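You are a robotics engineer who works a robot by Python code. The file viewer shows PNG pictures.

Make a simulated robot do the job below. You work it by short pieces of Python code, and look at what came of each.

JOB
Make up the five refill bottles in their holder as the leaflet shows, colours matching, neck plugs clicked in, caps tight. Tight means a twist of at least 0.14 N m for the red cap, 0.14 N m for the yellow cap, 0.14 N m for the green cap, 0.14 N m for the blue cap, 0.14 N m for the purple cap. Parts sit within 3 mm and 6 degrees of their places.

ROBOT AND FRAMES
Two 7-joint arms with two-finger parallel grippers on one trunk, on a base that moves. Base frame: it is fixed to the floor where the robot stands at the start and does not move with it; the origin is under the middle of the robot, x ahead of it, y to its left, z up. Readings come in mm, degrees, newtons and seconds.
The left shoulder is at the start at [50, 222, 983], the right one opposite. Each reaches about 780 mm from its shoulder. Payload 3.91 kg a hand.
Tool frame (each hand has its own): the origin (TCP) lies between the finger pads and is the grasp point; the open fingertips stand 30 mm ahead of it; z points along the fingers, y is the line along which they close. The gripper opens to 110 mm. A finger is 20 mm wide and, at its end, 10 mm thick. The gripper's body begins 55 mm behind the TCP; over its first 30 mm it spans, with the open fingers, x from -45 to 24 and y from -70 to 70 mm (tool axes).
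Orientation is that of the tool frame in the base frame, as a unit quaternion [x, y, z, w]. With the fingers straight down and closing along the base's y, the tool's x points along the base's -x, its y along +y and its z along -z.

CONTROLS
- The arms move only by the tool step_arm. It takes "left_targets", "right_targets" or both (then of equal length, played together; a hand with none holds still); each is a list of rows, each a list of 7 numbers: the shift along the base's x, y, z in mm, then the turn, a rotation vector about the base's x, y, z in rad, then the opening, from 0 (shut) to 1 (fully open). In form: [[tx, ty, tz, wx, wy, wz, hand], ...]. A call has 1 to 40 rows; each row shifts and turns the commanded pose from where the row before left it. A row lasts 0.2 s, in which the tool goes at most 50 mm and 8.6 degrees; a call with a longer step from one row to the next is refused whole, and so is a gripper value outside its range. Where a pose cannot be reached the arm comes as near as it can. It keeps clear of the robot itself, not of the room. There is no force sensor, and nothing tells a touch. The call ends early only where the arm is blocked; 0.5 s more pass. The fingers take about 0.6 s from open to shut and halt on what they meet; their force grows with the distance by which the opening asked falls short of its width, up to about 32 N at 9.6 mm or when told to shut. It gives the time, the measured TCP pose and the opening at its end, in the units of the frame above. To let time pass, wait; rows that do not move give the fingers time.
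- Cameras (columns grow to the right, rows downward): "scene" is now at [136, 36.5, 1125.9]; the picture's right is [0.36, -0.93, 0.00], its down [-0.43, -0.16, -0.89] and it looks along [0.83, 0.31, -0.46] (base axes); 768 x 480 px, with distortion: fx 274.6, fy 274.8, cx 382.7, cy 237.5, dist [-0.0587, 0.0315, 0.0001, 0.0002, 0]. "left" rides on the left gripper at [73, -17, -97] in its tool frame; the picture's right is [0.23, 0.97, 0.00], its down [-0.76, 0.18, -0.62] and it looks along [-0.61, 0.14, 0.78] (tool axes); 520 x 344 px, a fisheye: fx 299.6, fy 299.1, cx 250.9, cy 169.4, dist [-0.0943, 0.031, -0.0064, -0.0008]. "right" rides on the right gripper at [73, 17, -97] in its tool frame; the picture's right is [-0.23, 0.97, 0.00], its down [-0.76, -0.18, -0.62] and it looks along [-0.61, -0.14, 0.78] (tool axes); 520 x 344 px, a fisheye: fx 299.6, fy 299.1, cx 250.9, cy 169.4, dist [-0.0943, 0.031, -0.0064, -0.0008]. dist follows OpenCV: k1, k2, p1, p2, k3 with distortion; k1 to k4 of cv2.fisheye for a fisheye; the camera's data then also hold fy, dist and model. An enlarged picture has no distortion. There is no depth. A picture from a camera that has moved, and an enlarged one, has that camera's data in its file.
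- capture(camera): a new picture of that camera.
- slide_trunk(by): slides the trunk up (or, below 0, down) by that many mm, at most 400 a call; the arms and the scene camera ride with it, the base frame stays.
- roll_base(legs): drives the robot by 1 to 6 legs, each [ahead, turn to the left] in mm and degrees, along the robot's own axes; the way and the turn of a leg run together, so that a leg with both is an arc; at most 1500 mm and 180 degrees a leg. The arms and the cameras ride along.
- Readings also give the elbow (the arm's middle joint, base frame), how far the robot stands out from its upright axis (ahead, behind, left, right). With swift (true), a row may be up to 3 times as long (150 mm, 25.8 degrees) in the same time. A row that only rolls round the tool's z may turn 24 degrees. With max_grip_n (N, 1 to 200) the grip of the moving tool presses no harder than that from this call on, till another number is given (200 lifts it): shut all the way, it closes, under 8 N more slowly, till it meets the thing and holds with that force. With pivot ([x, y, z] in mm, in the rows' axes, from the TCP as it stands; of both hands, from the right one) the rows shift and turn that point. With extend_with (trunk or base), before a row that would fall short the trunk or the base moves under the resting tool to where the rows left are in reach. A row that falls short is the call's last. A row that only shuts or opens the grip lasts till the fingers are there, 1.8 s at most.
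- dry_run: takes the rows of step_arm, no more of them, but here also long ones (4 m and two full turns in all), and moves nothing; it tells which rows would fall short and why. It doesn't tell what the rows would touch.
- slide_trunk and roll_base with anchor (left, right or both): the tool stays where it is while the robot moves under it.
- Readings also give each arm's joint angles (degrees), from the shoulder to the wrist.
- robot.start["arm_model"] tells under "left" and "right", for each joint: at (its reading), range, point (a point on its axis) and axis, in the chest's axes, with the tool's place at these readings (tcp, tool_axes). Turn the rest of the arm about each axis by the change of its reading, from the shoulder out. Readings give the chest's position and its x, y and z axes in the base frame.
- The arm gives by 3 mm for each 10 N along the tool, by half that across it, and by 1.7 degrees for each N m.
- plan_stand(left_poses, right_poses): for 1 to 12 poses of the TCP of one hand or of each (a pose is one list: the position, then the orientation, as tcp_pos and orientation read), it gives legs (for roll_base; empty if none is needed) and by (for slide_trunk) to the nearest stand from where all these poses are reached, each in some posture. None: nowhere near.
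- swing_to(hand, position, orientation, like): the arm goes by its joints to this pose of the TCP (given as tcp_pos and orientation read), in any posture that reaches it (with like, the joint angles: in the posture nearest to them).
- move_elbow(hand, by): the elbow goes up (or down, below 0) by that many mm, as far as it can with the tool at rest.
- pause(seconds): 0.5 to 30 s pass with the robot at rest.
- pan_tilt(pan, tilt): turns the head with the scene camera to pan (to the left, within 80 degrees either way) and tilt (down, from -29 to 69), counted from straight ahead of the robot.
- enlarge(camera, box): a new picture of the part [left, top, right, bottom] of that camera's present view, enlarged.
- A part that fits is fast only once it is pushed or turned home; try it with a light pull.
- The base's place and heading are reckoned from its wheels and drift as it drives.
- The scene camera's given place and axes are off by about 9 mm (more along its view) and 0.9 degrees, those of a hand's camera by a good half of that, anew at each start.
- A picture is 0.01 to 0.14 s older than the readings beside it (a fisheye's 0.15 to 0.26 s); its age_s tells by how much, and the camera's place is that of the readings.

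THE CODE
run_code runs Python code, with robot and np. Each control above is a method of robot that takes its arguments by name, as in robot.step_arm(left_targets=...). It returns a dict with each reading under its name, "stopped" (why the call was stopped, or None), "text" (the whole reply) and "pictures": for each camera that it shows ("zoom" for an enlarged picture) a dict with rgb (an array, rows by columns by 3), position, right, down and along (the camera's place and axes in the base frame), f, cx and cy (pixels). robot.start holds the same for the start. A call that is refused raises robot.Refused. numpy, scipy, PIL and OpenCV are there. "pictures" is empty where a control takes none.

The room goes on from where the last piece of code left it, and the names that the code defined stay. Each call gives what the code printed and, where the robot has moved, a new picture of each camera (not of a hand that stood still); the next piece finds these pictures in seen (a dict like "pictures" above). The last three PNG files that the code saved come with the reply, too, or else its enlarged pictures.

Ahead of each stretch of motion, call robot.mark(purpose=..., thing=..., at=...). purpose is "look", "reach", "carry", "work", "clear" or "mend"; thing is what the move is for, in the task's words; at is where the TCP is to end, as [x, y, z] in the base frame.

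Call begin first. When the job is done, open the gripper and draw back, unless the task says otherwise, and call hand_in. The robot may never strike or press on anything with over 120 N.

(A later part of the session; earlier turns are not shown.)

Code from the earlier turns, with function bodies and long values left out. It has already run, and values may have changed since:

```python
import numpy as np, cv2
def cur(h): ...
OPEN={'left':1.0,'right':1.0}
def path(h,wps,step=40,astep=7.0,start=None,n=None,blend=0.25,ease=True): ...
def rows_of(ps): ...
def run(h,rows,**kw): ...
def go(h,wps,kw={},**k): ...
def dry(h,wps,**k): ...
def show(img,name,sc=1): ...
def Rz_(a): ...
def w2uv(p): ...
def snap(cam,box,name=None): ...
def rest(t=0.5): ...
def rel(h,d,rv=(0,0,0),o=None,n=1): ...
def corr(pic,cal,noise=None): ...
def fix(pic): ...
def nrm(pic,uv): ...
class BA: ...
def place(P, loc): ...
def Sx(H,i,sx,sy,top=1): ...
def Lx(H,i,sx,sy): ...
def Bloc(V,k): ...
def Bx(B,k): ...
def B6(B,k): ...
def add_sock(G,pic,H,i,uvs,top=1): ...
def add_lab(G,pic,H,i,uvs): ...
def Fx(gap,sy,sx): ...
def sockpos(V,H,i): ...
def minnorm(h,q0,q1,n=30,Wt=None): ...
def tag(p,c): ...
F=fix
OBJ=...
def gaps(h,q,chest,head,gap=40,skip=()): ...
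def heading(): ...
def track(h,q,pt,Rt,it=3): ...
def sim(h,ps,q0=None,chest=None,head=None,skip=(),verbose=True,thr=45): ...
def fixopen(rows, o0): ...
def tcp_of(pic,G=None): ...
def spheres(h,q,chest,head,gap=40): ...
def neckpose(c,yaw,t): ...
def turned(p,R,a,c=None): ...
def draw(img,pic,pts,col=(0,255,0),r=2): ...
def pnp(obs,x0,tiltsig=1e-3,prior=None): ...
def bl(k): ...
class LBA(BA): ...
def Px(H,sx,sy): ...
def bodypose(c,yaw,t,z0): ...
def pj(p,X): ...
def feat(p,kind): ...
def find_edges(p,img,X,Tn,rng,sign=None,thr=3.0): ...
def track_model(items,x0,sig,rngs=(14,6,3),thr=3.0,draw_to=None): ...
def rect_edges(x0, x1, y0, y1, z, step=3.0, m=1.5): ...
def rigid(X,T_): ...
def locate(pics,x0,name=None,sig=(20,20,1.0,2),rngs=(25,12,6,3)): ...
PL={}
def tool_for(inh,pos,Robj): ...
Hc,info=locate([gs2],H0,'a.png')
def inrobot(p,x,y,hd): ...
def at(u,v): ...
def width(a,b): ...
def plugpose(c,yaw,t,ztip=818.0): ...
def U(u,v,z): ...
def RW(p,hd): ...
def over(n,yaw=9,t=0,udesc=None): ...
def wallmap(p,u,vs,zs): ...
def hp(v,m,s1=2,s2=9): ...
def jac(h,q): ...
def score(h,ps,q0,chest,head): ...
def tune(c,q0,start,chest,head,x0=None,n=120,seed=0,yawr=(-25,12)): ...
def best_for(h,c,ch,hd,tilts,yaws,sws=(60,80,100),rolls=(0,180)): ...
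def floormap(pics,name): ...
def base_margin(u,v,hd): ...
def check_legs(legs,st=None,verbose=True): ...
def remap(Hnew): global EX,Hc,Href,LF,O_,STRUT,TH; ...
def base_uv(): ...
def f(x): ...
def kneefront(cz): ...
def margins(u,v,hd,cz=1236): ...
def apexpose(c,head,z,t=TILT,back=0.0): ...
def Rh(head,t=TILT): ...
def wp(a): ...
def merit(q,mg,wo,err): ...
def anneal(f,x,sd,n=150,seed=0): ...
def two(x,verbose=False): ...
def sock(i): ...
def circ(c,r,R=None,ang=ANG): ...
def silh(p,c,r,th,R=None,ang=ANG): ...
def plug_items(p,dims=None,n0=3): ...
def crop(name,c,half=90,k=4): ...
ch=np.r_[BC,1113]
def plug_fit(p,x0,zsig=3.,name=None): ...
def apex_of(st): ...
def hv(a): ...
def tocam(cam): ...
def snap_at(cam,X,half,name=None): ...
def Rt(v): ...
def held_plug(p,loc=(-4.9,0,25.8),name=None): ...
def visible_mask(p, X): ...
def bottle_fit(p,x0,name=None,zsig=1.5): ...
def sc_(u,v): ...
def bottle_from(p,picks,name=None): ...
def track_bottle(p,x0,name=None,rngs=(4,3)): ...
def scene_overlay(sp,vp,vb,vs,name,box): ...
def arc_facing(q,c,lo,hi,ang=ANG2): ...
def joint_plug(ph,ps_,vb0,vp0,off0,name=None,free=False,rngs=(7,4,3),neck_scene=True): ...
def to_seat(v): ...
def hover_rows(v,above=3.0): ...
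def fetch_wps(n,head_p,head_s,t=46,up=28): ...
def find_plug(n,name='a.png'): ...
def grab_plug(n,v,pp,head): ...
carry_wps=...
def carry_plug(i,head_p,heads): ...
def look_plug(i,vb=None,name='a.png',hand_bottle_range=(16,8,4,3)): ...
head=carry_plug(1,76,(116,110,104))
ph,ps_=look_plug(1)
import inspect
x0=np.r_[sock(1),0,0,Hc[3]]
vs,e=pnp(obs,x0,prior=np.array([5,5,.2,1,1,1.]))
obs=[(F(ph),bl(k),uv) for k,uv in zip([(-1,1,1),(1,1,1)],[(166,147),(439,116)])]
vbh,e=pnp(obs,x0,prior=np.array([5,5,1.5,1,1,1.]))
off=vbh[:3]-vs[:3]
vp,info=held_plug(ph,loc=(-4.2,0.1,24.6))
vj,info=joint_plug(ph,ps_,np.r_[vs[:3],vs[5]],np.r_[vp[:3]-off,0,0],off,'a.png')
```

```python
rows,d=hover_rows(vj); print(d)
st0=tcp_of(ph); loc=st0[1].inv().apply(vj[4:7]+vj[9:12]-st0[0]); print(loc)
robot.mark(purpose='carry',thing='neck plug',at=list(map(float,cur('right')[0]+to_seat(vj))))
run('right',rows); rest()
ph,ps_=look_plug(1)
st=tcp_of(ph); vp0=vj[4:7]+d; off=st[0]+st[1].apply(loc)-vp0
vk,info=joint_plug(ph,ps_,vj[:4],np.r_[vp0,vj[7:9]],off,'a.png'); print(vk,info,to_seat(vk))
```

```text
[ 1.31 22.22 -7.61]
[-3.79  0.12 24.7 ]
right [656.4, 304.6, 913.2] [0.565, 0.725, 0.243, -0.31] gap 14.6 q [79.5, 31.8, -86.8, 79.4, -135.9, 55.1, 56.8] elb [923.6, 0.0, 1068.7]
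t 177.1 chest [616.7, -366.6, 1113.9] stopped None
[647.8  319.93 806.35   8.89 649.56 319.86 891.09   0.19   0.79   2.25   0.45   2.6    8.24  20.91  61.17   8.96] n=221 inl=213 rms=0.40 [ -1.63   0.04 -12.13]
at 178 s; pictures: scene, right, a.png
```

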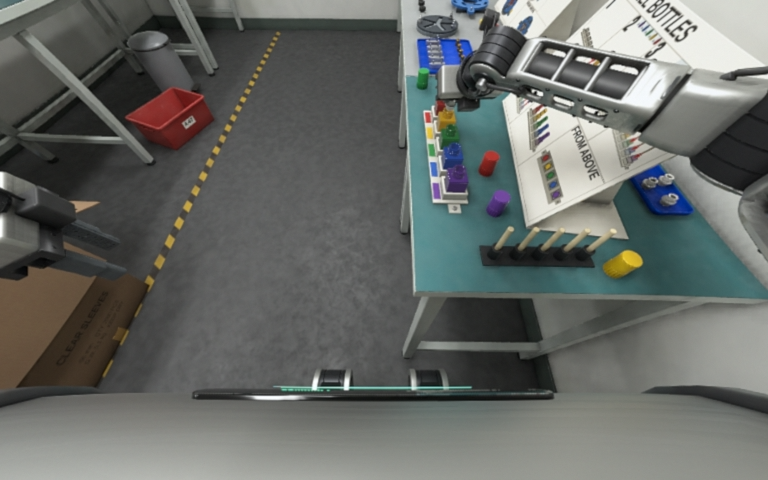

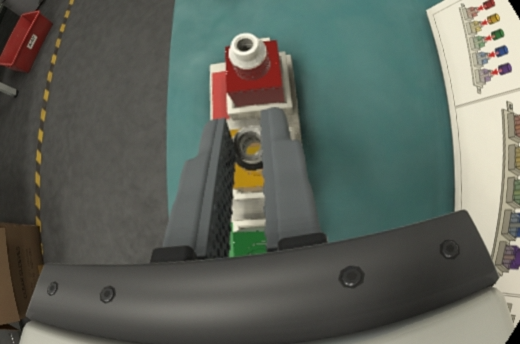

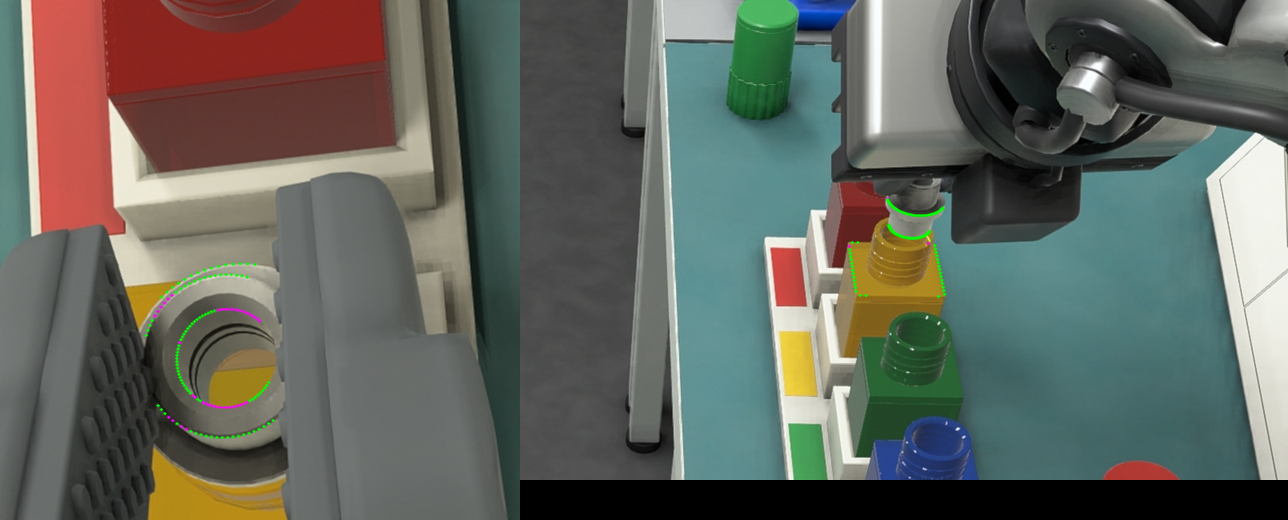

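```python
d=to_seat(vk)
run('right',rel('right',(d[0],d[1],-2))+rel('right',(0,0,d[2]+2),n=3)); rest()
ph,ps_=look_plug(1); show(np.hstack([ph['rgb'][:480],ps_['rgb']]),'a.png')
```

```text
right [653.9, 304.0, 901.9] [0.564, 0.725, 0.244, -0.311] gap 14.6 q [78.3, 31.2, -87.1, 78.5, -137.2, 54.2, 57.5] elb [916.9, -0.5, 1062.4]
t 178.8 chest [616.7, -366.8, 1113.9] stopped None
at 179 s; pictures: scene, right, a.png
```

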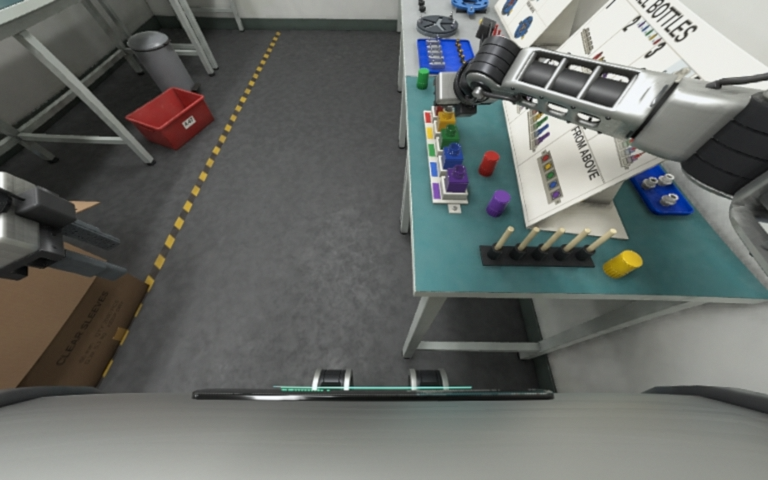

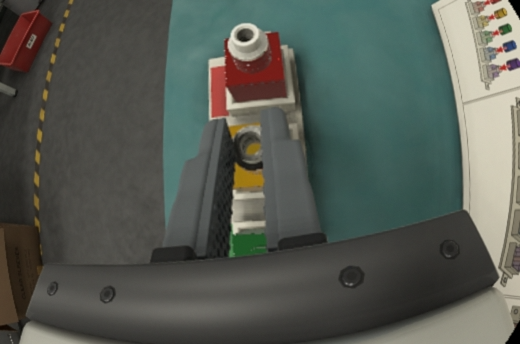

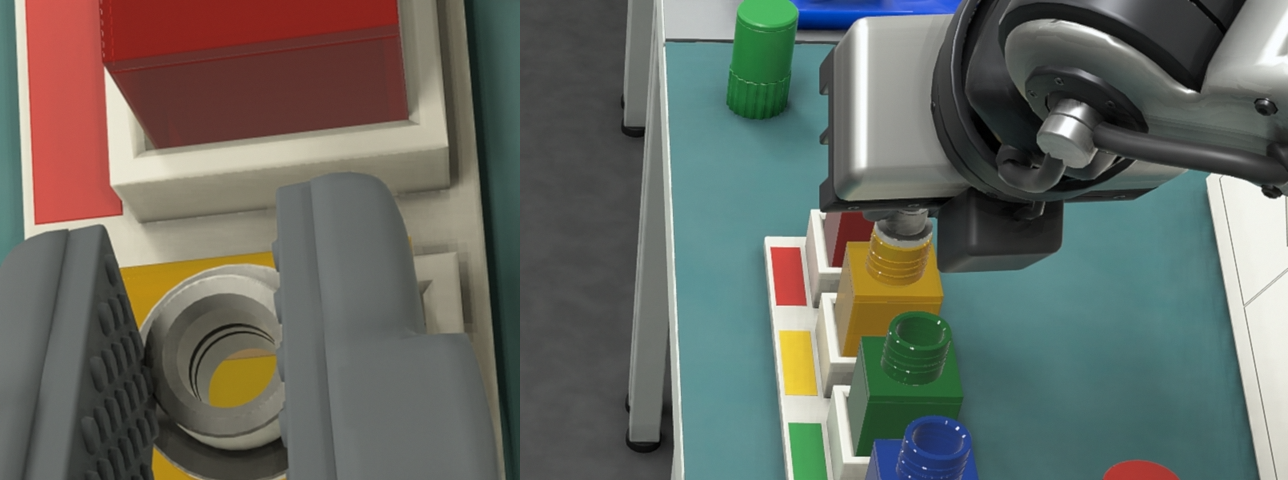

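```python
robot.mark(purpose='work',thing='neck plug',at=list(map(float,cur('right')[0]+[0,0,-1])))
PRESS=hv(head)*1.8+[0,0,-5.8]
pA=snap_at('scene',sock(1)+[0,-8,58],24)
run('right',rel('right',PRESS,n=3)+rel('right',(0,0,0))); 
pB=snap_at('scene',sock(1)+[0,-8,58],24); hB=snap('right',[207,76,307,178])
run('right',rel('right',-PRESS,n=2)+rel('right',(0,0,3.5))); rest()
pC=snap_at('scene',sock(1)+[0,-8,58],24); hC=snap('right',[207,76,307,178])
cx=lambda p: p['rgb'][:,p['rgb'].shape[1]//2-200:p['rgb'].shape[1]//2+200]
show(np.hstack([cx(pA),cx(pB),cx(pC)]),'a.png'); show(np.hstack([hB['rgb'],hC['rgb']]),'b.png')
```

```text
right [654.0, 305.2, 901.6] [0.565, 0.724, 0.244, -0.312] gap 14.6 q [78.1, 30.9, -87.0, 77.9, -137.2, 53.8, 57.3] elb [919.1, -2.6, 1059.3]
t 180.2 chest [617.5, -367.5, 1114.9] stopped None
right [654.4, 304.8, 907.1] [0.566, 0.725, 0.242, -0.308] gap 14.6 q [78.6, 31.1, -86.8, 78.3, -136.3, 54.7, 56.8] elb [918.5, 2.4, 1061.7]
t 181.3 chest [617.9, -366.9, 1114.9] stopped None
at 182 s; pictures: scene, a.png, b.png
```

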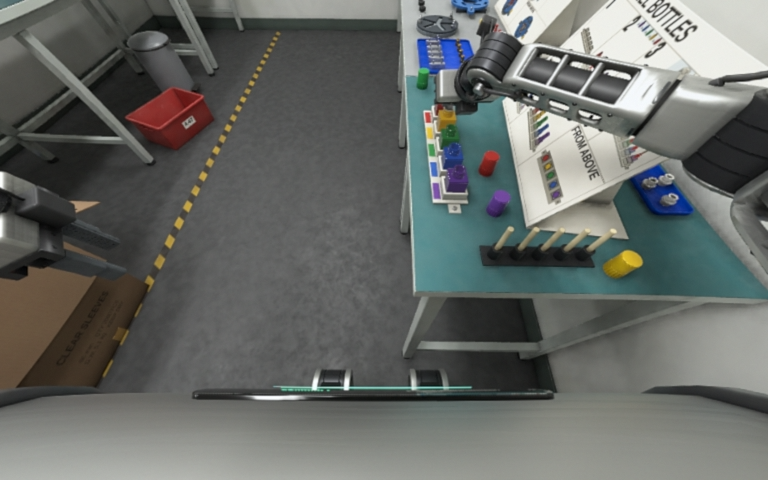

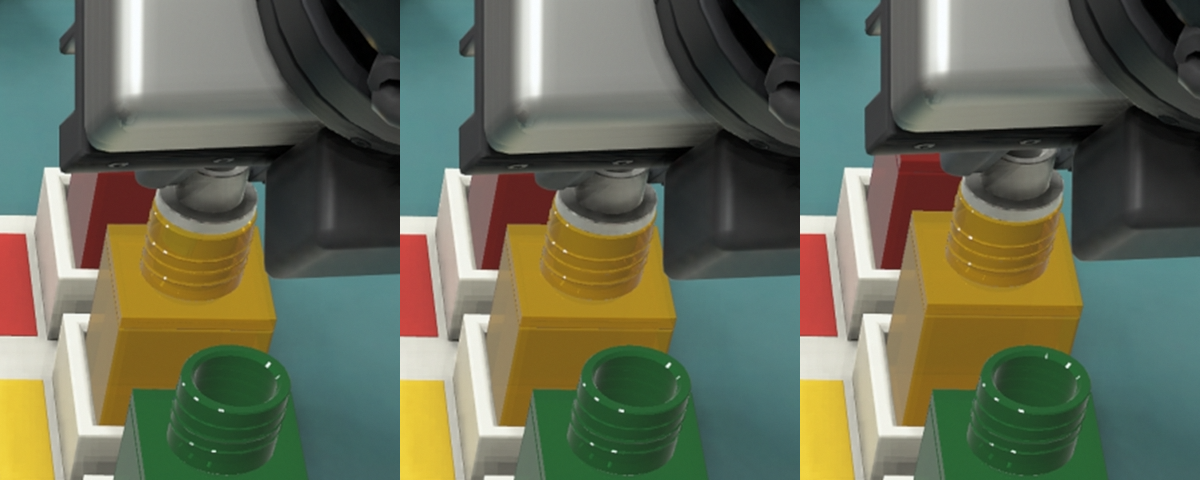

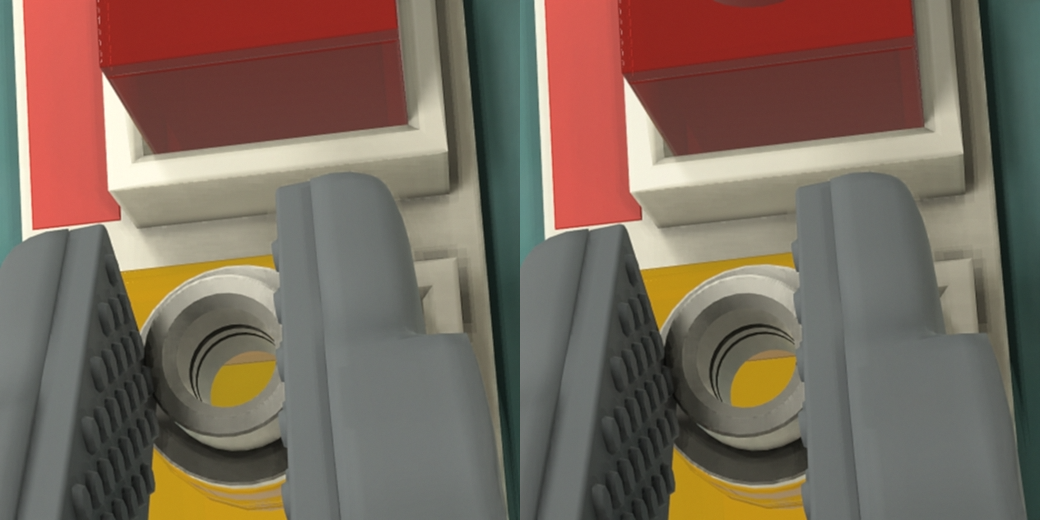

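```python
OBJ['sock1'][3]=880
print({n:(np.round(PL[n],1),np.round(w2uv(PL[n]),0)) for n in PL} if isinstance(PL,dict) else PL)
OPEN0=OPEN['right']; OPEN['right']=0.33
for n,hps in ((3,(50,58,66,76)),(2,(76,88,96)),(1,(66,76,86))):
  for hp in hps:
    w,pg,Rg=fetch_wps(n,hp,head)
    q,mg,wo,err=sim('right',path('right',w+[(pg,)],step=48),chest=ch,skip=('plug%d'%n,'sock1'))
    print(n,hp,np.round(q[-1] if np.ndim(q)>1 else q),np.round(mg),{k:v for k,v in wo.items() if v[0]<30},err)
OPEN['right']=OPEN0
```

```text
{1: (array([1106.1,  187.6,  826.1]), array([ 519., -139.])), 2: (array([1084.1,  228. ,  826. ]), array([504., -95.])), 3: (array([1119.8,  244.3,  826.4]), array([542., -85.])), 4: (array([1093.3,  289.4,  826.6]), array([522., -36.])), 5: (array([1093.6,  359.7,  826. ]), array([534.,  33.]))}
rows 19 end q [  74.   73.  -95.   80. -141.   53.   84.] swiv 77 margins [69. 55. 52. 34. 23. 19. 88.] err 0.0 {'leaf': (7, 15), 'wall': (21, 17), 'strut': (38, 18), 'sock0': (44, 0), 'sock2': (42, 0)}
3 50 [  74.   73.  -95.   80. -141.   53.   84.] [69. 55. 52. 34. 23. 19. 88.] {'leaf': (7, 15), 'wall': (21, 17)} 0.0014697666462742162
rows 19 end q [  74.   76.  -96.   82. -140.   45.   76.] swiv 75 margins [69. 55. 51. 33. 24. 25. 96.] err 0.0 {'leaf': (22, 15), 'wall': (19, 18), 'sock0': (44, 0), 'sock2': (42, 0)}
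3 58 [  74.   76.  -96.   82. -140.   45.   76.] [69. 55. 51. 33. 24. 25. 96.] {'leaf': (22, 15), 'wall': (19, 18)} 0.0016002422906249527
rows 19 end q [  75.   79.  -97.   81. -136.   37.   67.] swiv 74 margins [ 70.  54.  50.  33.  28.  29. 105.] err 0.0 {'leaf': (26, 0), 'wall': (16, 18), 'sock0': (44, 0), 'sock2': (42, 0)}
3 66 [  75.   79.  -97.   81. -136.   37.   67.] [ 70.  54.  50.  33.  28.  29. 105.] {'leaf': (26, 0), 'wall': (16, 18)} 0.0017194703369852583
rows 19 end q [  75.   81.  -99.   79. -125.   27.   49.] swiv 73 margins [ 70.  52.  48.  33.  29.  34. 111.] err 0.0 {'leaf': (26, 0), 'wall': (13, 18), 'sock0': (44, 0), 'sock2': (42, 0)}
3 76 [  75.   81.  -99.   79. -125.   27.   49.] [ 70.  52.  48.  33.  29.  34. 111.] {'leaf': (26, 0), 'wall': (13, 18)} 0.0018665864422088947
rows 19 end q [  76.   83. -100.   89. -136.   32.   62.] swiv 73 margins [ 70.  50.  47.  32.  28.  33. 110.] err 0.0 {'leaf': (26, 0), 'strut': (35, 18), 'sock0': (44, 0), 'sock2': (42, 0)}
2 76 [  76.   83. -100.   89. -136.   32.   62.] [ 70.  50.  47.  32.  28.  33. 110.] {'leaf': (26, 0)} 0.00190150095961862
rows 19 end q [  77.   84. -102.   85. -115.   22.   33.] swiv 72 margins [ 70.  48.  45.  32.  29.  38. 113.] err 0.0 {'leaf': (26, 0), 'wall': (37, 18), 'sock0': (44, 0), 'sock2': (42, 0)}
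2 88 [  77.   84. -102.   85. -115.   22.   33.] [ 70.  48.  45.  32.  29.  38. 113.] {'leaf': (26, 0)} 0.001994179746819613
rows 19 end q [  77.   84. -102.   81.  -88.   19.    1.] swiv 71 margins [ 71.  47.  45.  33.  29.  41. 115.] err 0.0 {'leaf': (26, 0), 'wall': (28, 14), 'sock0': (44, 0), 'sock2': (42, 0)}
2 96 [  77.   84. -102.   81.  -88.   19.    1.] [ 71.  47.  45.  33.  29.  41. 115.] {'leaf': (26, 0), 'wall': (28, 14)} 0.0023482995174462966
rows 20 end q [  80.   88. -106.   97. -145.   40.   77.] swiv 72 margins [69. 44. 41. 27. 19. 28. 95.] err 0.0 {'leaf': (26, 0), 'wall': (39, 19), 'sock0': (44, 0), 'sock2': (42, 0)}
1 66 [  80.   88. -106.   97. -145.   40.   77.] [69. 44. 41. 27. 19. 28. 95.] {'leaf': (26, 0)} 0.0020970925872470045
rows 20 end q [  83.   90. -109.   95. -137.   30.   62.] swiv 71 margins [ 69.  41.  38.  27.  27.  32. 110.] err 0.0 {'leaf': (26, 0), 'wall': (36, 19), 'sock0': (44, 0), 'sock2': (42, 0)}
1 76 [  83.   90. -109.   95. -137.   30.   62.] [ 69.  41.  38.  27.  27.  32. 110.] {'leaf': (26, 0)} 0.0022122861812766217
rows 20 end q [  84.   92. -110.   92. -119.   21.   37.] swiv 71 margins [ 69.  40.  37.  28.  29.  36. 112.] err 0.0 {'leaf': (26, 0), 'wall': (24, 19), 'sock0': (44, 0), 'sock2': (42, 0)}
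1 86 [  84.   92. -110.   92. -119.   21.   37.] [ 69.  40.  37.  28.  29.  36. 112.] {'leaf': (26, 0), 'wall': (24, 19)} 0.002257540714842418
at 182 s; pictures: none, as the robot has not moved
```

```python
robot.mark(purpose='clear',thing='neck plug',at=list(map(float,cur('right')[0]+[0,0,-3.3])))
run('right',rel('right',(0,0,-3.5))+rel('right',(0,0,0),o=0.33))
n=3; head_p=61
w,pg,Rg=fetch_wps(n,head_p,head)
rows=rows_of(path('right',w,step=48)); print(dry('right',rows) if False else '')
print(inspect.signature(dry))
```

```text
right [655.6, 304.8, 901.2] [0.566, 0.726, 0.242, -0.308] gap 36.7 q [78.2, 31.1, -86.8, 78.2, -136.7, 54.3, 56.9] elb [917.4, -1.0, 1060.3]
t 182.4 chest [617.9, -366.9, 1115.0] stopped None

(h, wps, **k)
at 182 s; pictures: scene, right
```

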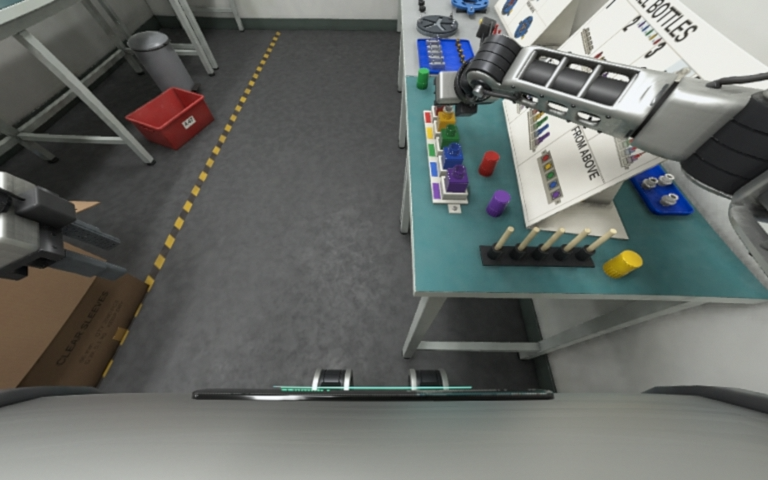

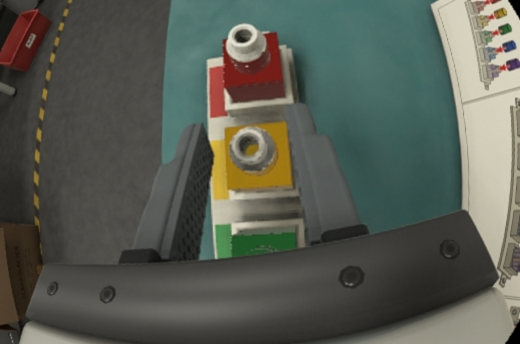

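```python
print(dry('right',w,step=48))
q,mg,wo,err=sim('right',path('right',w+[(pg,)],step=48),chest=ch,skip=('sock1',))
if wo['leaf'][0]>=22 and wo['wall'][0]>=15:
    robot.mark(purpose='reach',thing='neck plug',at=list(map(float,pg)))
    go('right',w,step=48); rest()
    v,pp=find_plug(n)
```

```text
every row is in reach
every row is in reach
rows 19 end q [  74.   77.  -96.   82. -138.   42.   73.] swiv 75 margins [69. 55. 51. 33. 26. 27. 99.] err 0.0 {'leaf': (26, 1), 'wall': (18, 18), 'sock0': (43, 0), 'sock2': (38, 0)}
right [1108.1, 230.0, 874.1] [0.794, 0.466, 0.336, -0.2] gap 36.7 q [78.2, 79.3, -96.5, 85.2, -136.3, 45.4, 70.5] elb [1102.9, -158.9, 1091.0]
t 186.7 chest [617.8, -367.2, 1113.4] stopped None
plug 3 [1123.03  244.2   826.09] n=135 inl=133 rms=0.33 expected [1119.75  244.33  826.43] score 0.62
at 187 s; pictures: scene, right, a.png
```

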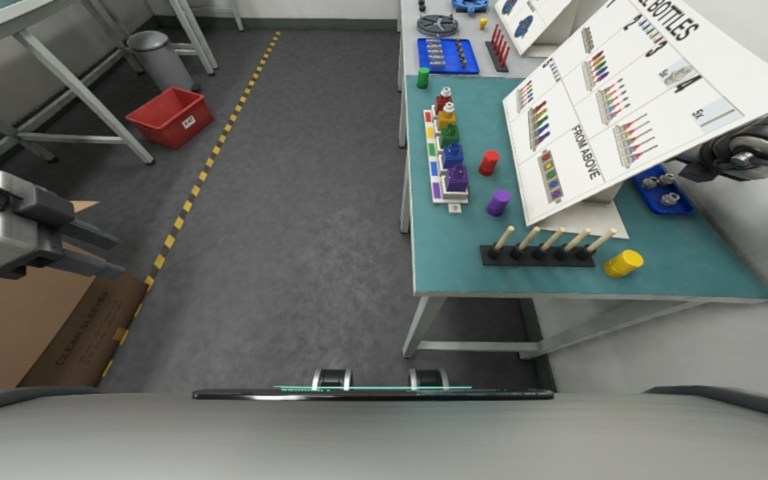

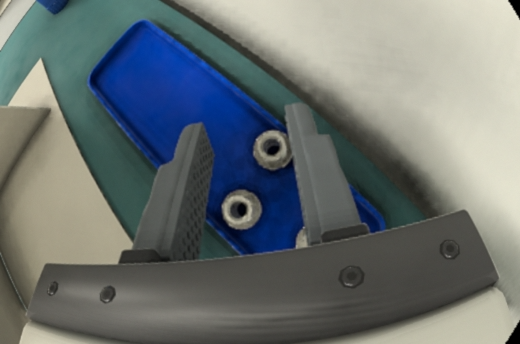

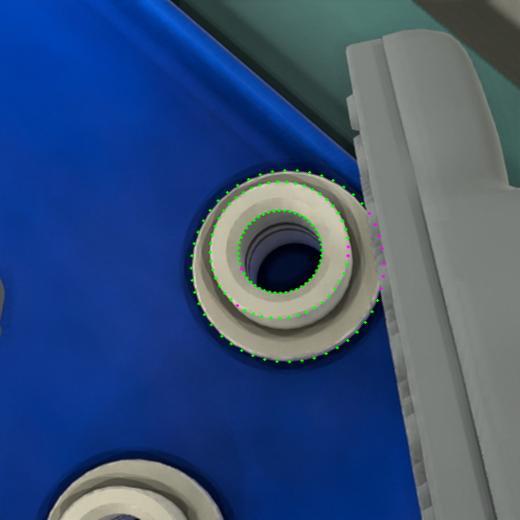

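```python
r=grab_plug(n,v,pp,head_p)
if r: print(r['right_finger_gap'])
p0=cur('right')[0]; OPEN0=OPEN['right']; OPEN['right']=0.14
for hd in (120,116,110,104,98):
    w,gp,Rp=carry_wps(p0,2,head_p,hd)
    q,mg,wo,err=sim('right',path('right',w+[(gp+[0,0,16],),(gp,)],step=48),chest=ch,skip=('sock2',))
OPEN['right']=OPEN0
```

```text
right [1117.7, 229.0, 847.1] [0.793, 0.466, 0.338, -0.201] gap 36.7 q [74.7, 78.1, -97.3, 82.1, -138.3, 41.0, 73.2] elb [1099.5, -155.2, 1090.7]
t 188.0 chest [617.8, -367.1, 1113.4] stopped None
plug 3 [1123.45  242.88  825.92] n=142 inl=128 rms=0.42 expected [1123.03  244.2   826.09] score 0.79
left to correct [-0.56  0.6  -1.14]
right [1118.9, 227.5, 846.6] [0.793, 0.467, 0.336, -0.201] gap 14.5 q [74.6, 78.0, -97.3, 81.8, -138.3, 40.8, 73.1] elb [1099.5, -155.2, 1090.7]
t 189.2 chest [617.8, -367.2, 1113.4] stopped None
14.5
rows 20 end q [  77.   43.  -88.   95. -131.   47.   45.] swiv 92 margins [ 68.  55.  50.  25.  27.  26. 101.] err 0.0 {'leaf': (25, 19), 'wall': (21, 0), 'sock1': (27, 19), 'sock3': (29, 19)}
rows 20 end q [  77.   42.  -88.   95. -135.   51.   52.] swiv 92 margins [ 68.  55.  50.  25.  27.  26. 101.] err 0.0 {'leaf': (26, 19), 'wall': (21, 0), 'sock1': (28, 19), 'sock3': (29, 19)}
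rows 20 end q [  78.   40.  -88.   96. -139.   56.   60.] swiv 93 margins [ 68.  55.  50.  25.  25.  25. 101.] err 0.0 {'leaf': (26, 19), 'wall': (21, 0), 'sock1': (30, 19), 'sock3': (30, 19)}
rows 20 end q [  78.   38.  -89.   96. -142.   61.   67.] swiv 92 margins [ 68.  55.  50.  25.  22.  24. 101.] err 0.0 {'leaf': (26, 19), 'wall': (21, 0), 'sock1': (31, 19), 'sock3': (31, 19)}
rows 20 end q [  79.   36.  -90.   95. -144.   66.   74.] swiv 92 margins [68. 55. 50. 25. 20. 23. 97.] err 0.0 {'leaf': (25, 19), 'wall': (21, 0), 'sock1': (32, 19), 'sock3': (32, 19)}
at 189 s; pictures: scene, right, b.png
```

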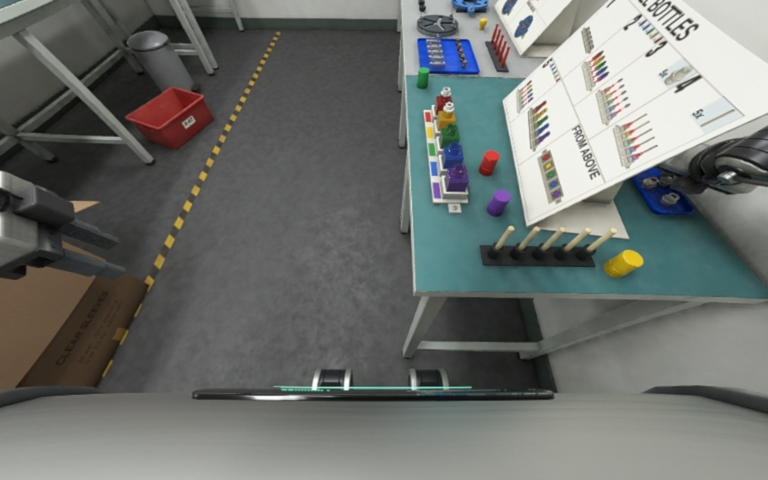

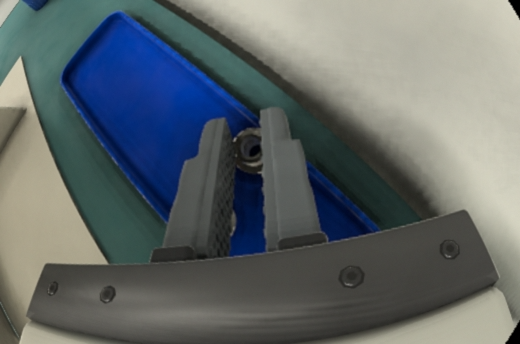

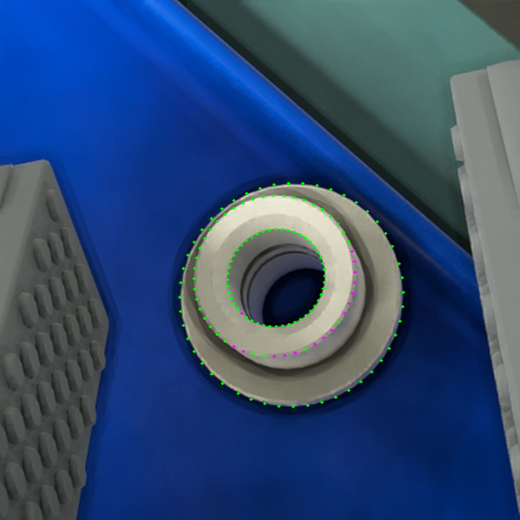

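```python
i=2
head=carry_plug(i,head_p,(110,116,104))
ph,ps_=look_plug(i)
x0=np.r_[sock(i)+[1.2,1.3,0.1],0,0,Hc[3]]
for k in [(-1,1,1),(1,1,1),(1,-1,1),(-1,-1,1)]:
    X=x0[:3]+Rz_(np.radians(x0[5]))@bl(k); print(k,pj(F(ps_),X),pj(F(ph),X))
show(np.hstack([ph['rgb'],np.pad(ps_['rgb'],((0,40),(0,0),(0,0)))]),'a.png')
```

```text
rows 20 end q [  78.   40.  -88.   96. -139.   56.   60.] swiv 93 margins [ 68.  55.  50.  25.  25.  25. 101.] err 0.0 {'leaf': (26, 19), 'wall': (21, 0), 'sock1': (30, 19), 'sock3': (30, 19)}
right [669.1, 222.5, 919.3] [0.527, 0.755, 0.224, -0.319] gap 14.5 q [78.7, 43.6, -87.1, 103.1, -138.2, 59.9, 61.2] elb [974.0, -23.7, 1072.5]
t 193.5 chest [617.3, -368.2, 1114.6] stopped None
(-1, 1, 1) [[323.67 237.33]] [[146.62 148.97]]
(1, 1, 1) [[414.7  238.63]] [[415.62 143.88]]
(1, -1, 1) [[426.49 298.09]] [[409.29 415.95]]
(-1, -1, 1) [[332.44 296.7 ]] [[134.88 412.78]]
at 194 s; pictures: scene, right, a.png
```

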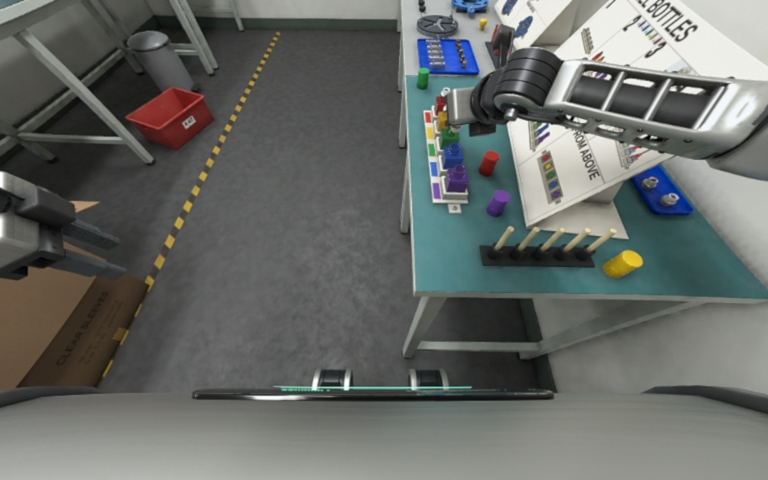

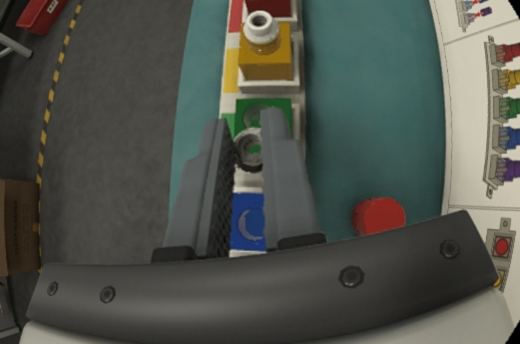

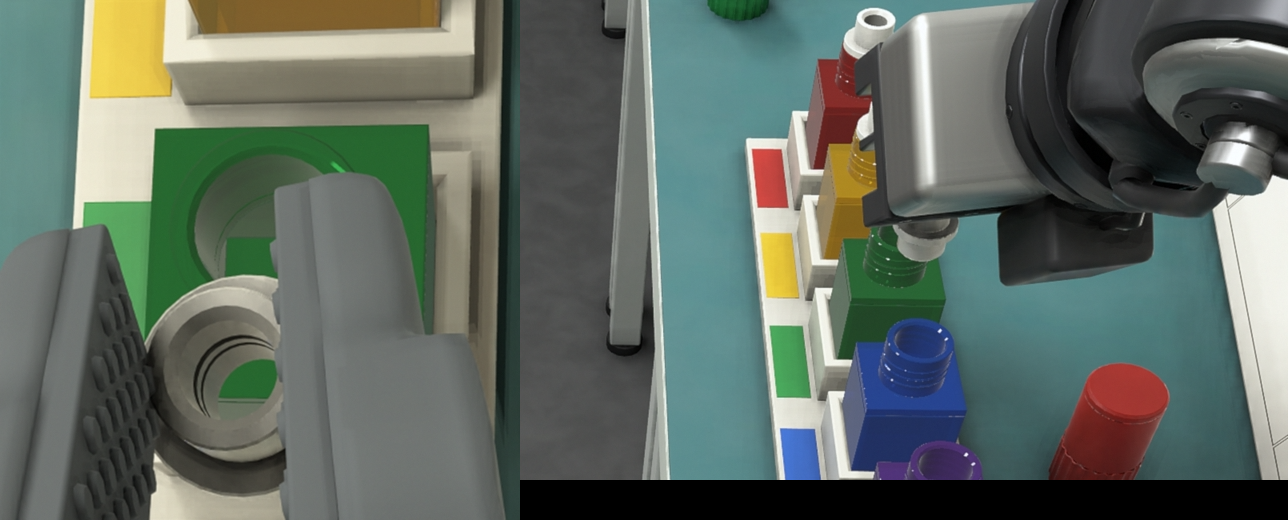

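```python
def first_fit(i,ph,ps_,hc,sc=None):
    x0=np.r_[sock(i)+[1.2,1.3,0.1],0,0,Hc[3]]
    if sc: vs,e=pnp([(F(ps_),bl(k),uv) for k,uv in zip([(-1,1,1),(1,1,1),(1,-1,1),(-1,-1,1)],sc) if uv],x0,prior=np.array([5,5,.2,1,1,1.]))
    else: vs=x0
    vbh,e=pnp([(F(ph),bl(k),uv) for k,uv in zip([(-1,1,1),(1,1,1)],hc)],x0,prior=np.array([5,5,1.5,1,1,1.])); print(vs,vbh,e)
    off=vbh[:3]-vs[:3]; vp,info=held_plug(ph,loc=(-4.4,0.1,24.3)); print(vp,info,off)
    vj,info=joint_plug(ph,ps_,np.r_[vs[:3],vs[5]],np.r_[vp[:3]-off,0,0],off,'a.png'); print(vj,info,to_seat(vj))
    return vj
vj=first_fit(2,ph,ps_,[(156,129),(429,125)])
```

```text
[657.27 258.69 806.3    0.     0.     8.81] [658.4  261.1  807.41   0.     0.     8.54] 0.15
[662.84 237.98 900.5    1.62  -3.06] n=106 inl=89 rms=0.54 [1.13 2.41 1.12]
[656.95 258.05 806.28   8.48 661.35 235.49 898.34  -0.38  -1.78   1.73   2.34   3.36   8.24  20.91  61.16   8.95] n=282 inl=268 rms=0.35 [ -4.69  22.62 -19.46]
at 194 s; pictures: a.png
```

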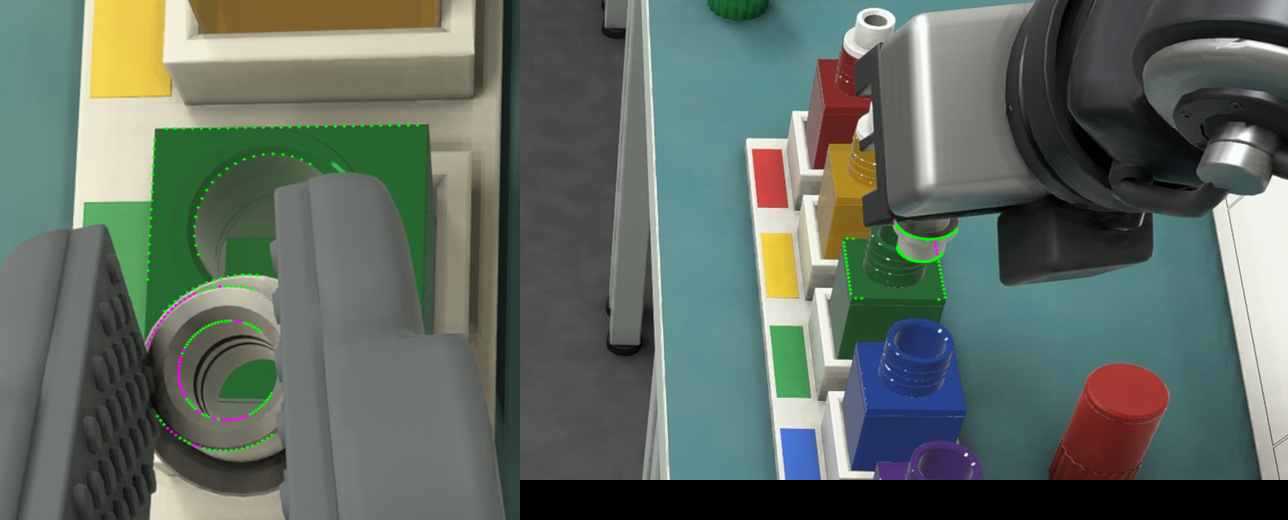

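```python
def hover_step(i,vj,ph):
    rows,d=hover_rows(vj); print(d)
    st0=tcp_of(ph); loc=st0[1].inv().apply(vj[4:7]+vj[9:12]-st0[0]); print(loc)
    robot.mark(purpose='carry',thing='neck plug',at=list(map(float,cur('right')[0]+to_seat(vj))))
    run('right',rows); rest()
    ph,ps_=look_plug(i)
    st=tcp_of(ph); vp0=vj[4:7]+d; off=st[0]+st[1].apply(loc)-vp0
    vk,info=joint_plug(ph,ps_,vj[:4],np.r_[vp0,vj[7:9]],off,'a.png'); print(vk,info,to_seat(vk))
    return vk,ph,ps_
vk,ph,ps_=hover_step(2,vj,ph)
```

```text
[-4.69 22.62 -6.99]
[-4.21  0.13 23.26]
right [664.7, 246.5, 915.3] [0.528, 0.755, 0.224, -0.318] gap 14.5 q [78.5, 40.9, -86.8, 96.5, -136.7, 57.3, 58.0] elb [963.5, -18.1, 1068.6]
t 194.7 chest [617.2, -368.0, 1114.3] stopped None
[656.93 258.06 806.23   8.51 657.58 259.89 892.64  -0.48  -1.81   1.73  -0.38   2.99   8.24  20.91  61.17   8.96] n=228 inl=210 rms=0.40 [ -0.94  -1.75 -13.79]
at 195 s; pictures: scene, right, a.png
```

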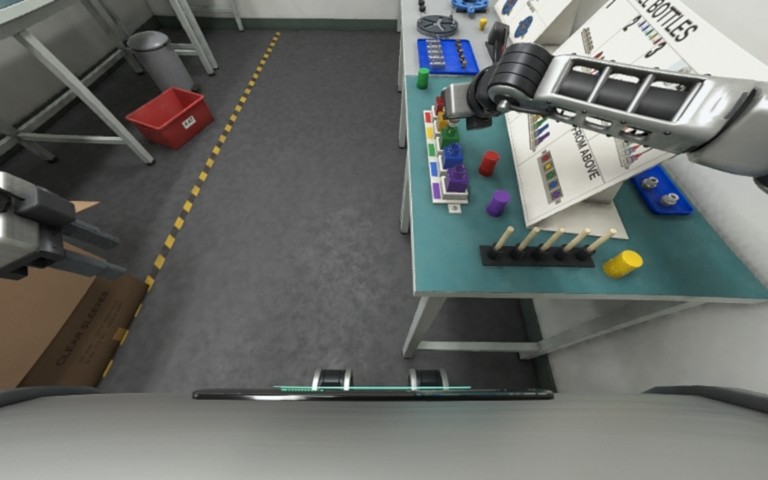

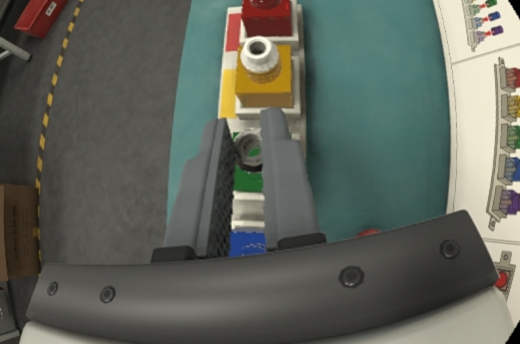

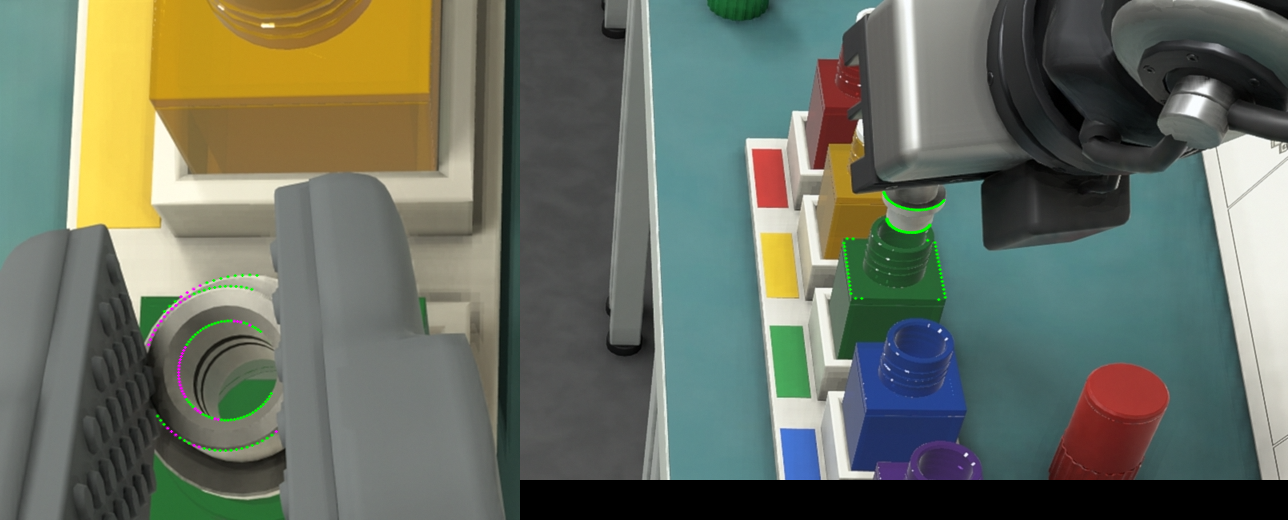

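```python
def xcheck(vk,ph,hc):
    out=[]
    for dz in (-1,0,1):
        x0=np.r_[vk[:3]+vk[9:12]+[0,0,dz],0,0,vk[3]]
        vbh,e=pnp([(F(ph),bl(k),uv) for k,uv in zip([(-1,1,1),(1,1,1)],hc) if uv],x0,prior=np.array([5,5,.02,1,1,.3]))
        v=vk.copy(); v[:3]=vbh[:3]-vk[9:12]; print(dz,to_seat(v),e)
xcheck(vk,ph,[(141,296.5),(426,298)])
```

```text
-1 [ -0.73  -0.84 -14.79] 0.02
0 [ -0.57  -1.06 -13.79] 0.08
1 [ -0.41  -1.28 -12.79] 0.19
at 195 s; pictures: none, as the robot has not moved
```

```python
d=np.array([-0.8,-1.2,-13.6])
run('right',rel('right',(d[0],d[1],-2))+rel('right',(0,0,d[2]+2),n=3)); rest()
ph,ps_=look_plug(2); pA=snap_at('scene',sock(2)+[0,-8,58],24); show(np.hstack([ph['rgb'][:480],pA['rgb']]),'a.png')
```

```text
right [663.6, 244.1, 901.7] [0.528, 0.754, 0.224, -0.32] gap 14.5 q [76.7, 40.6, -87.1, 96.2, -139.0, 56.2, 59.3] elb [965.1, -22.3, 1057.5]
t 196.5 chest [617.2, -368.2, 1114.4] stopped None
at 197 s; pictures: scene, right, a.png
```

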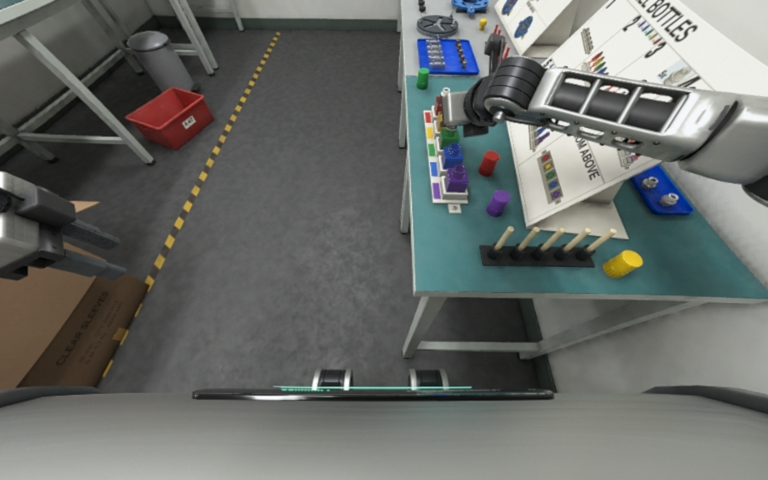

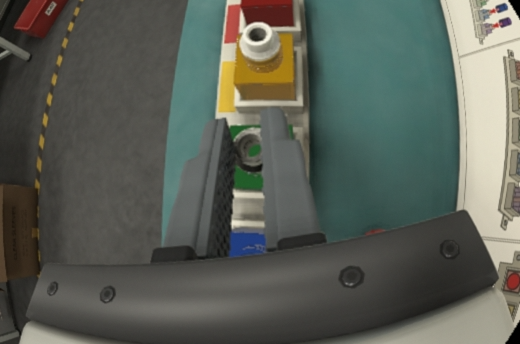

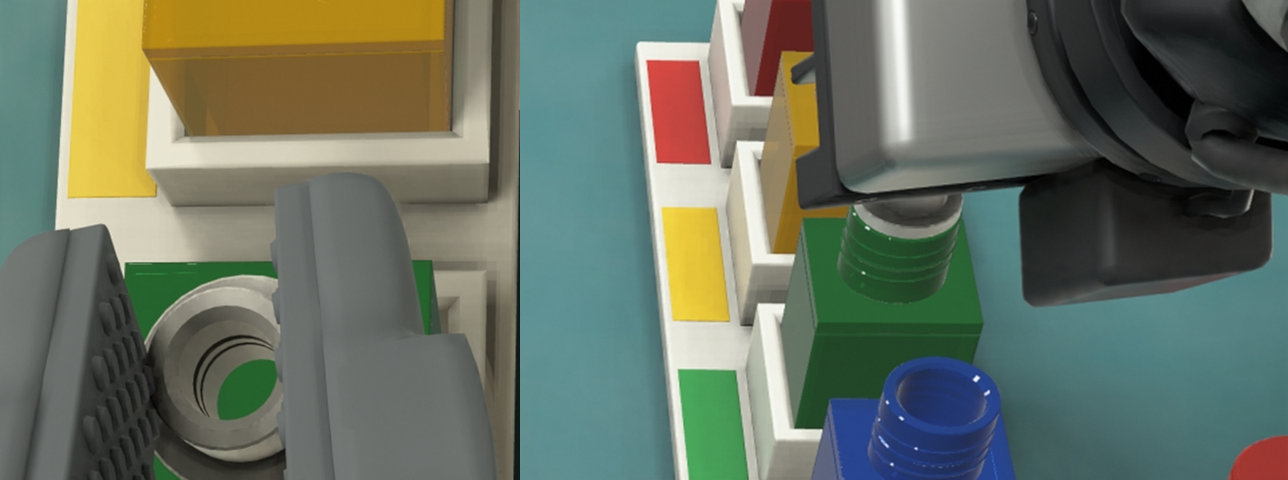

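```python
def press_pull(i,head):
    robot.mark(purpose='work',thing='neck plug',at=list(map(float,cur('right')[0]+[0,0,-1])))
    PRESS=hv(head)*1.8+[0,0,-5.8]
    pA=snap_at('scene',sock(i)+[0,-8,58],24)
    run('right',rel('right',PRESS,n=3)+rel('right',(0,0,0))); 
    pB=snap_at('scene',sock(i)+[0,-8,58],24); hB=snap('right',[207,76,307,178])
    run('right',rel('right',-PRESS,n=2)+rel('right',(0,0,3.5))); rest()
    pC=snap_at('scene',sock(i)+[0,-8,58],24); hC=snap('right',[207,76,307,178])
    cx=lambda p: p['rgb'][:,p['rgb'].shape[1]//2-200:p['rgb'].shape[1]//2+200]
    show(np.hstack([cx(pA),cx(pB),cx(pC)]),'a.png'); show(np.hstack([hB['rgb'],hC['rgb']]),'b.png')
press_pull(2,head)
```

```text
right [663.5, 245.8, 900.6] [0.527, 0.753, 0.226, -0.322] gap 14.4 q [76.4, 40.5, -87.0, 96.0, -139.6, 56.0, 59.5] elb [960.0, -21.4, 1058.9]
t 197.8 chest [617.6, -368.5, 1113.9] stopped None
right [664.0, 243.0, 903.9] [0.527, 0.755, 0.226, -0.319] gap 14.4 q [76.9, 40.6, -86.8, 96.6, -138.9, 57.0, 59.1] elb [963.9, -18.7, 1063.1]
t 198.9 chest [618.5, -366.4, 1114.8] stopped None
at 199 s; pictures: scene, a.png, b.png
```

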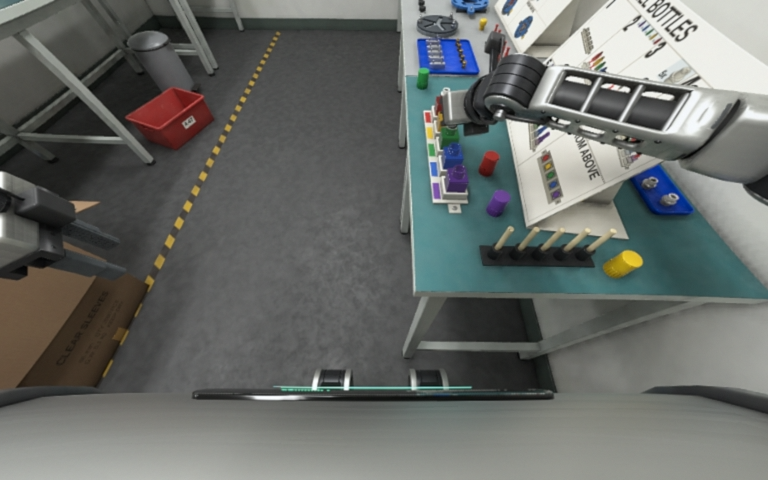

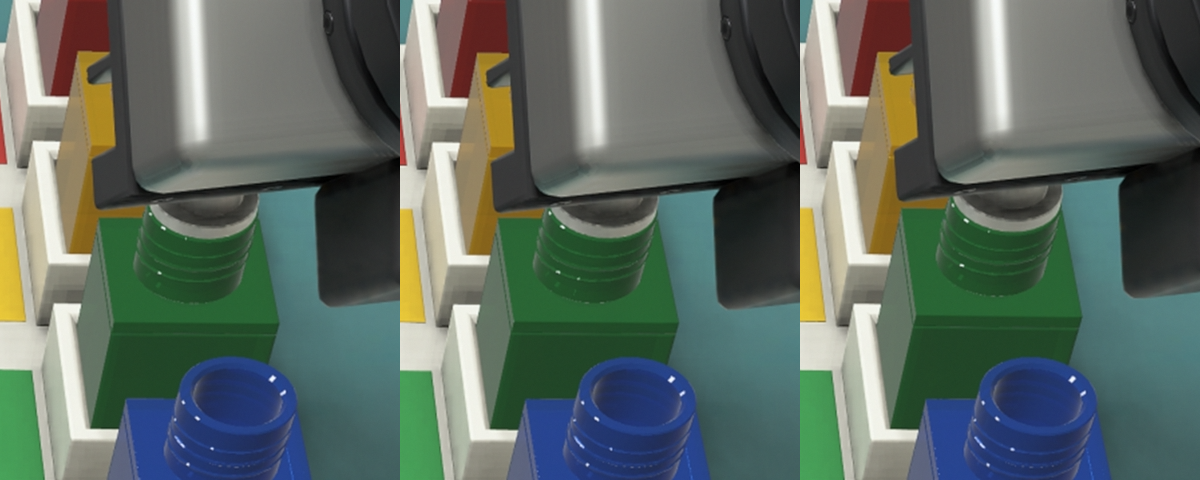

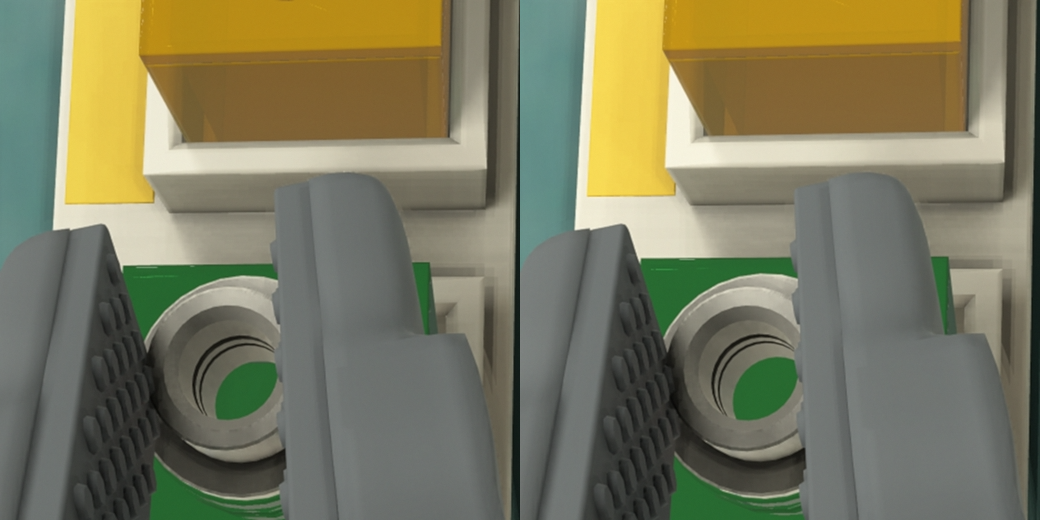

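```python
OBJ['sock2'][3]=880
def next_fetch(n,head_p,head,i):
    OPEN0=OPEN['right']; OPEN['right']=0.33
    w,pg,Rg=fetch_wps(n,head_p,head)
    q,mg,wo,err=sim('right',path('right',w+[(pg,)],step=48),chest=ch,skip=('sock%d'%i,)); OPEN['right']=OPEN0
    assert wo['leaf'][0]>=22 and wo.get('wall',(99,))[0]>=15 and mg.min()>8
    assert 'every row' in dry('right',w,step=48)
    robot.mark(purpose='clear',thing='neck plug',at=list(map(float,cur('right')[0]+[0,0,-3.3])))
    run('right',rel('right',(0,0,-3.3))+rel('right',(0,0,0),o=0.33))
    w,pg,Rg=fetch_wps(n,head_p,head)
    robot.mark(purpose='reach',thing='neck plug',at=list(map(float,pg)))
    go('right',w,step=48); rest()
    return find_plug(n)
n=2; head_p=84
PL[2]=PL[2]+[3,-1,0]; PL[1]=PL[1]+[3,-1,0]
v,pp=next_fetch(n,head_p,head,2)
```

```text
rows 19 end q [  76.   84. -101.   87. -123.   25.   44.] swiv 72 margins [ 71.  48.  46.  24.  26.  37. 113.] err 0.0 {'leaf': (28, 0), 'wall': (39, 18), 'strut': (44, 18), 'sock1': (41, 0), 'sock3': (38, 0)}
every row is in reach
right [663.1, 243.9, 902.1] [0.529, 0.754, 0.225, -0.317] gap 36.4 q [76.6, 40.6, -86.9, 96.4, -139.0, 56.7, 59.1] elb [961.5, -18.9, 1062.4]
t 200.0 chest [618.5, -366.5, 1114.8] stopped None
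right [1085.7, 210.7, 872.8] [0.682, 0.617, 0.29, -0.265] gap 36.4 q [70.9, 86.5, -91.2, 89.2, -120.3, 28.0, 39.6] elb [1113.1, -193.0, 1103.6]
t 204.2 chest [617.3, -366.7, 1117.1] stopped None
plug 2 [1087.07  227.63  825.47] n=141 inl=133 rms=0.32 expected [1087.13  227.04  826.  ] score 0.82
at 205 s; pictures: scene, right, a.png
```

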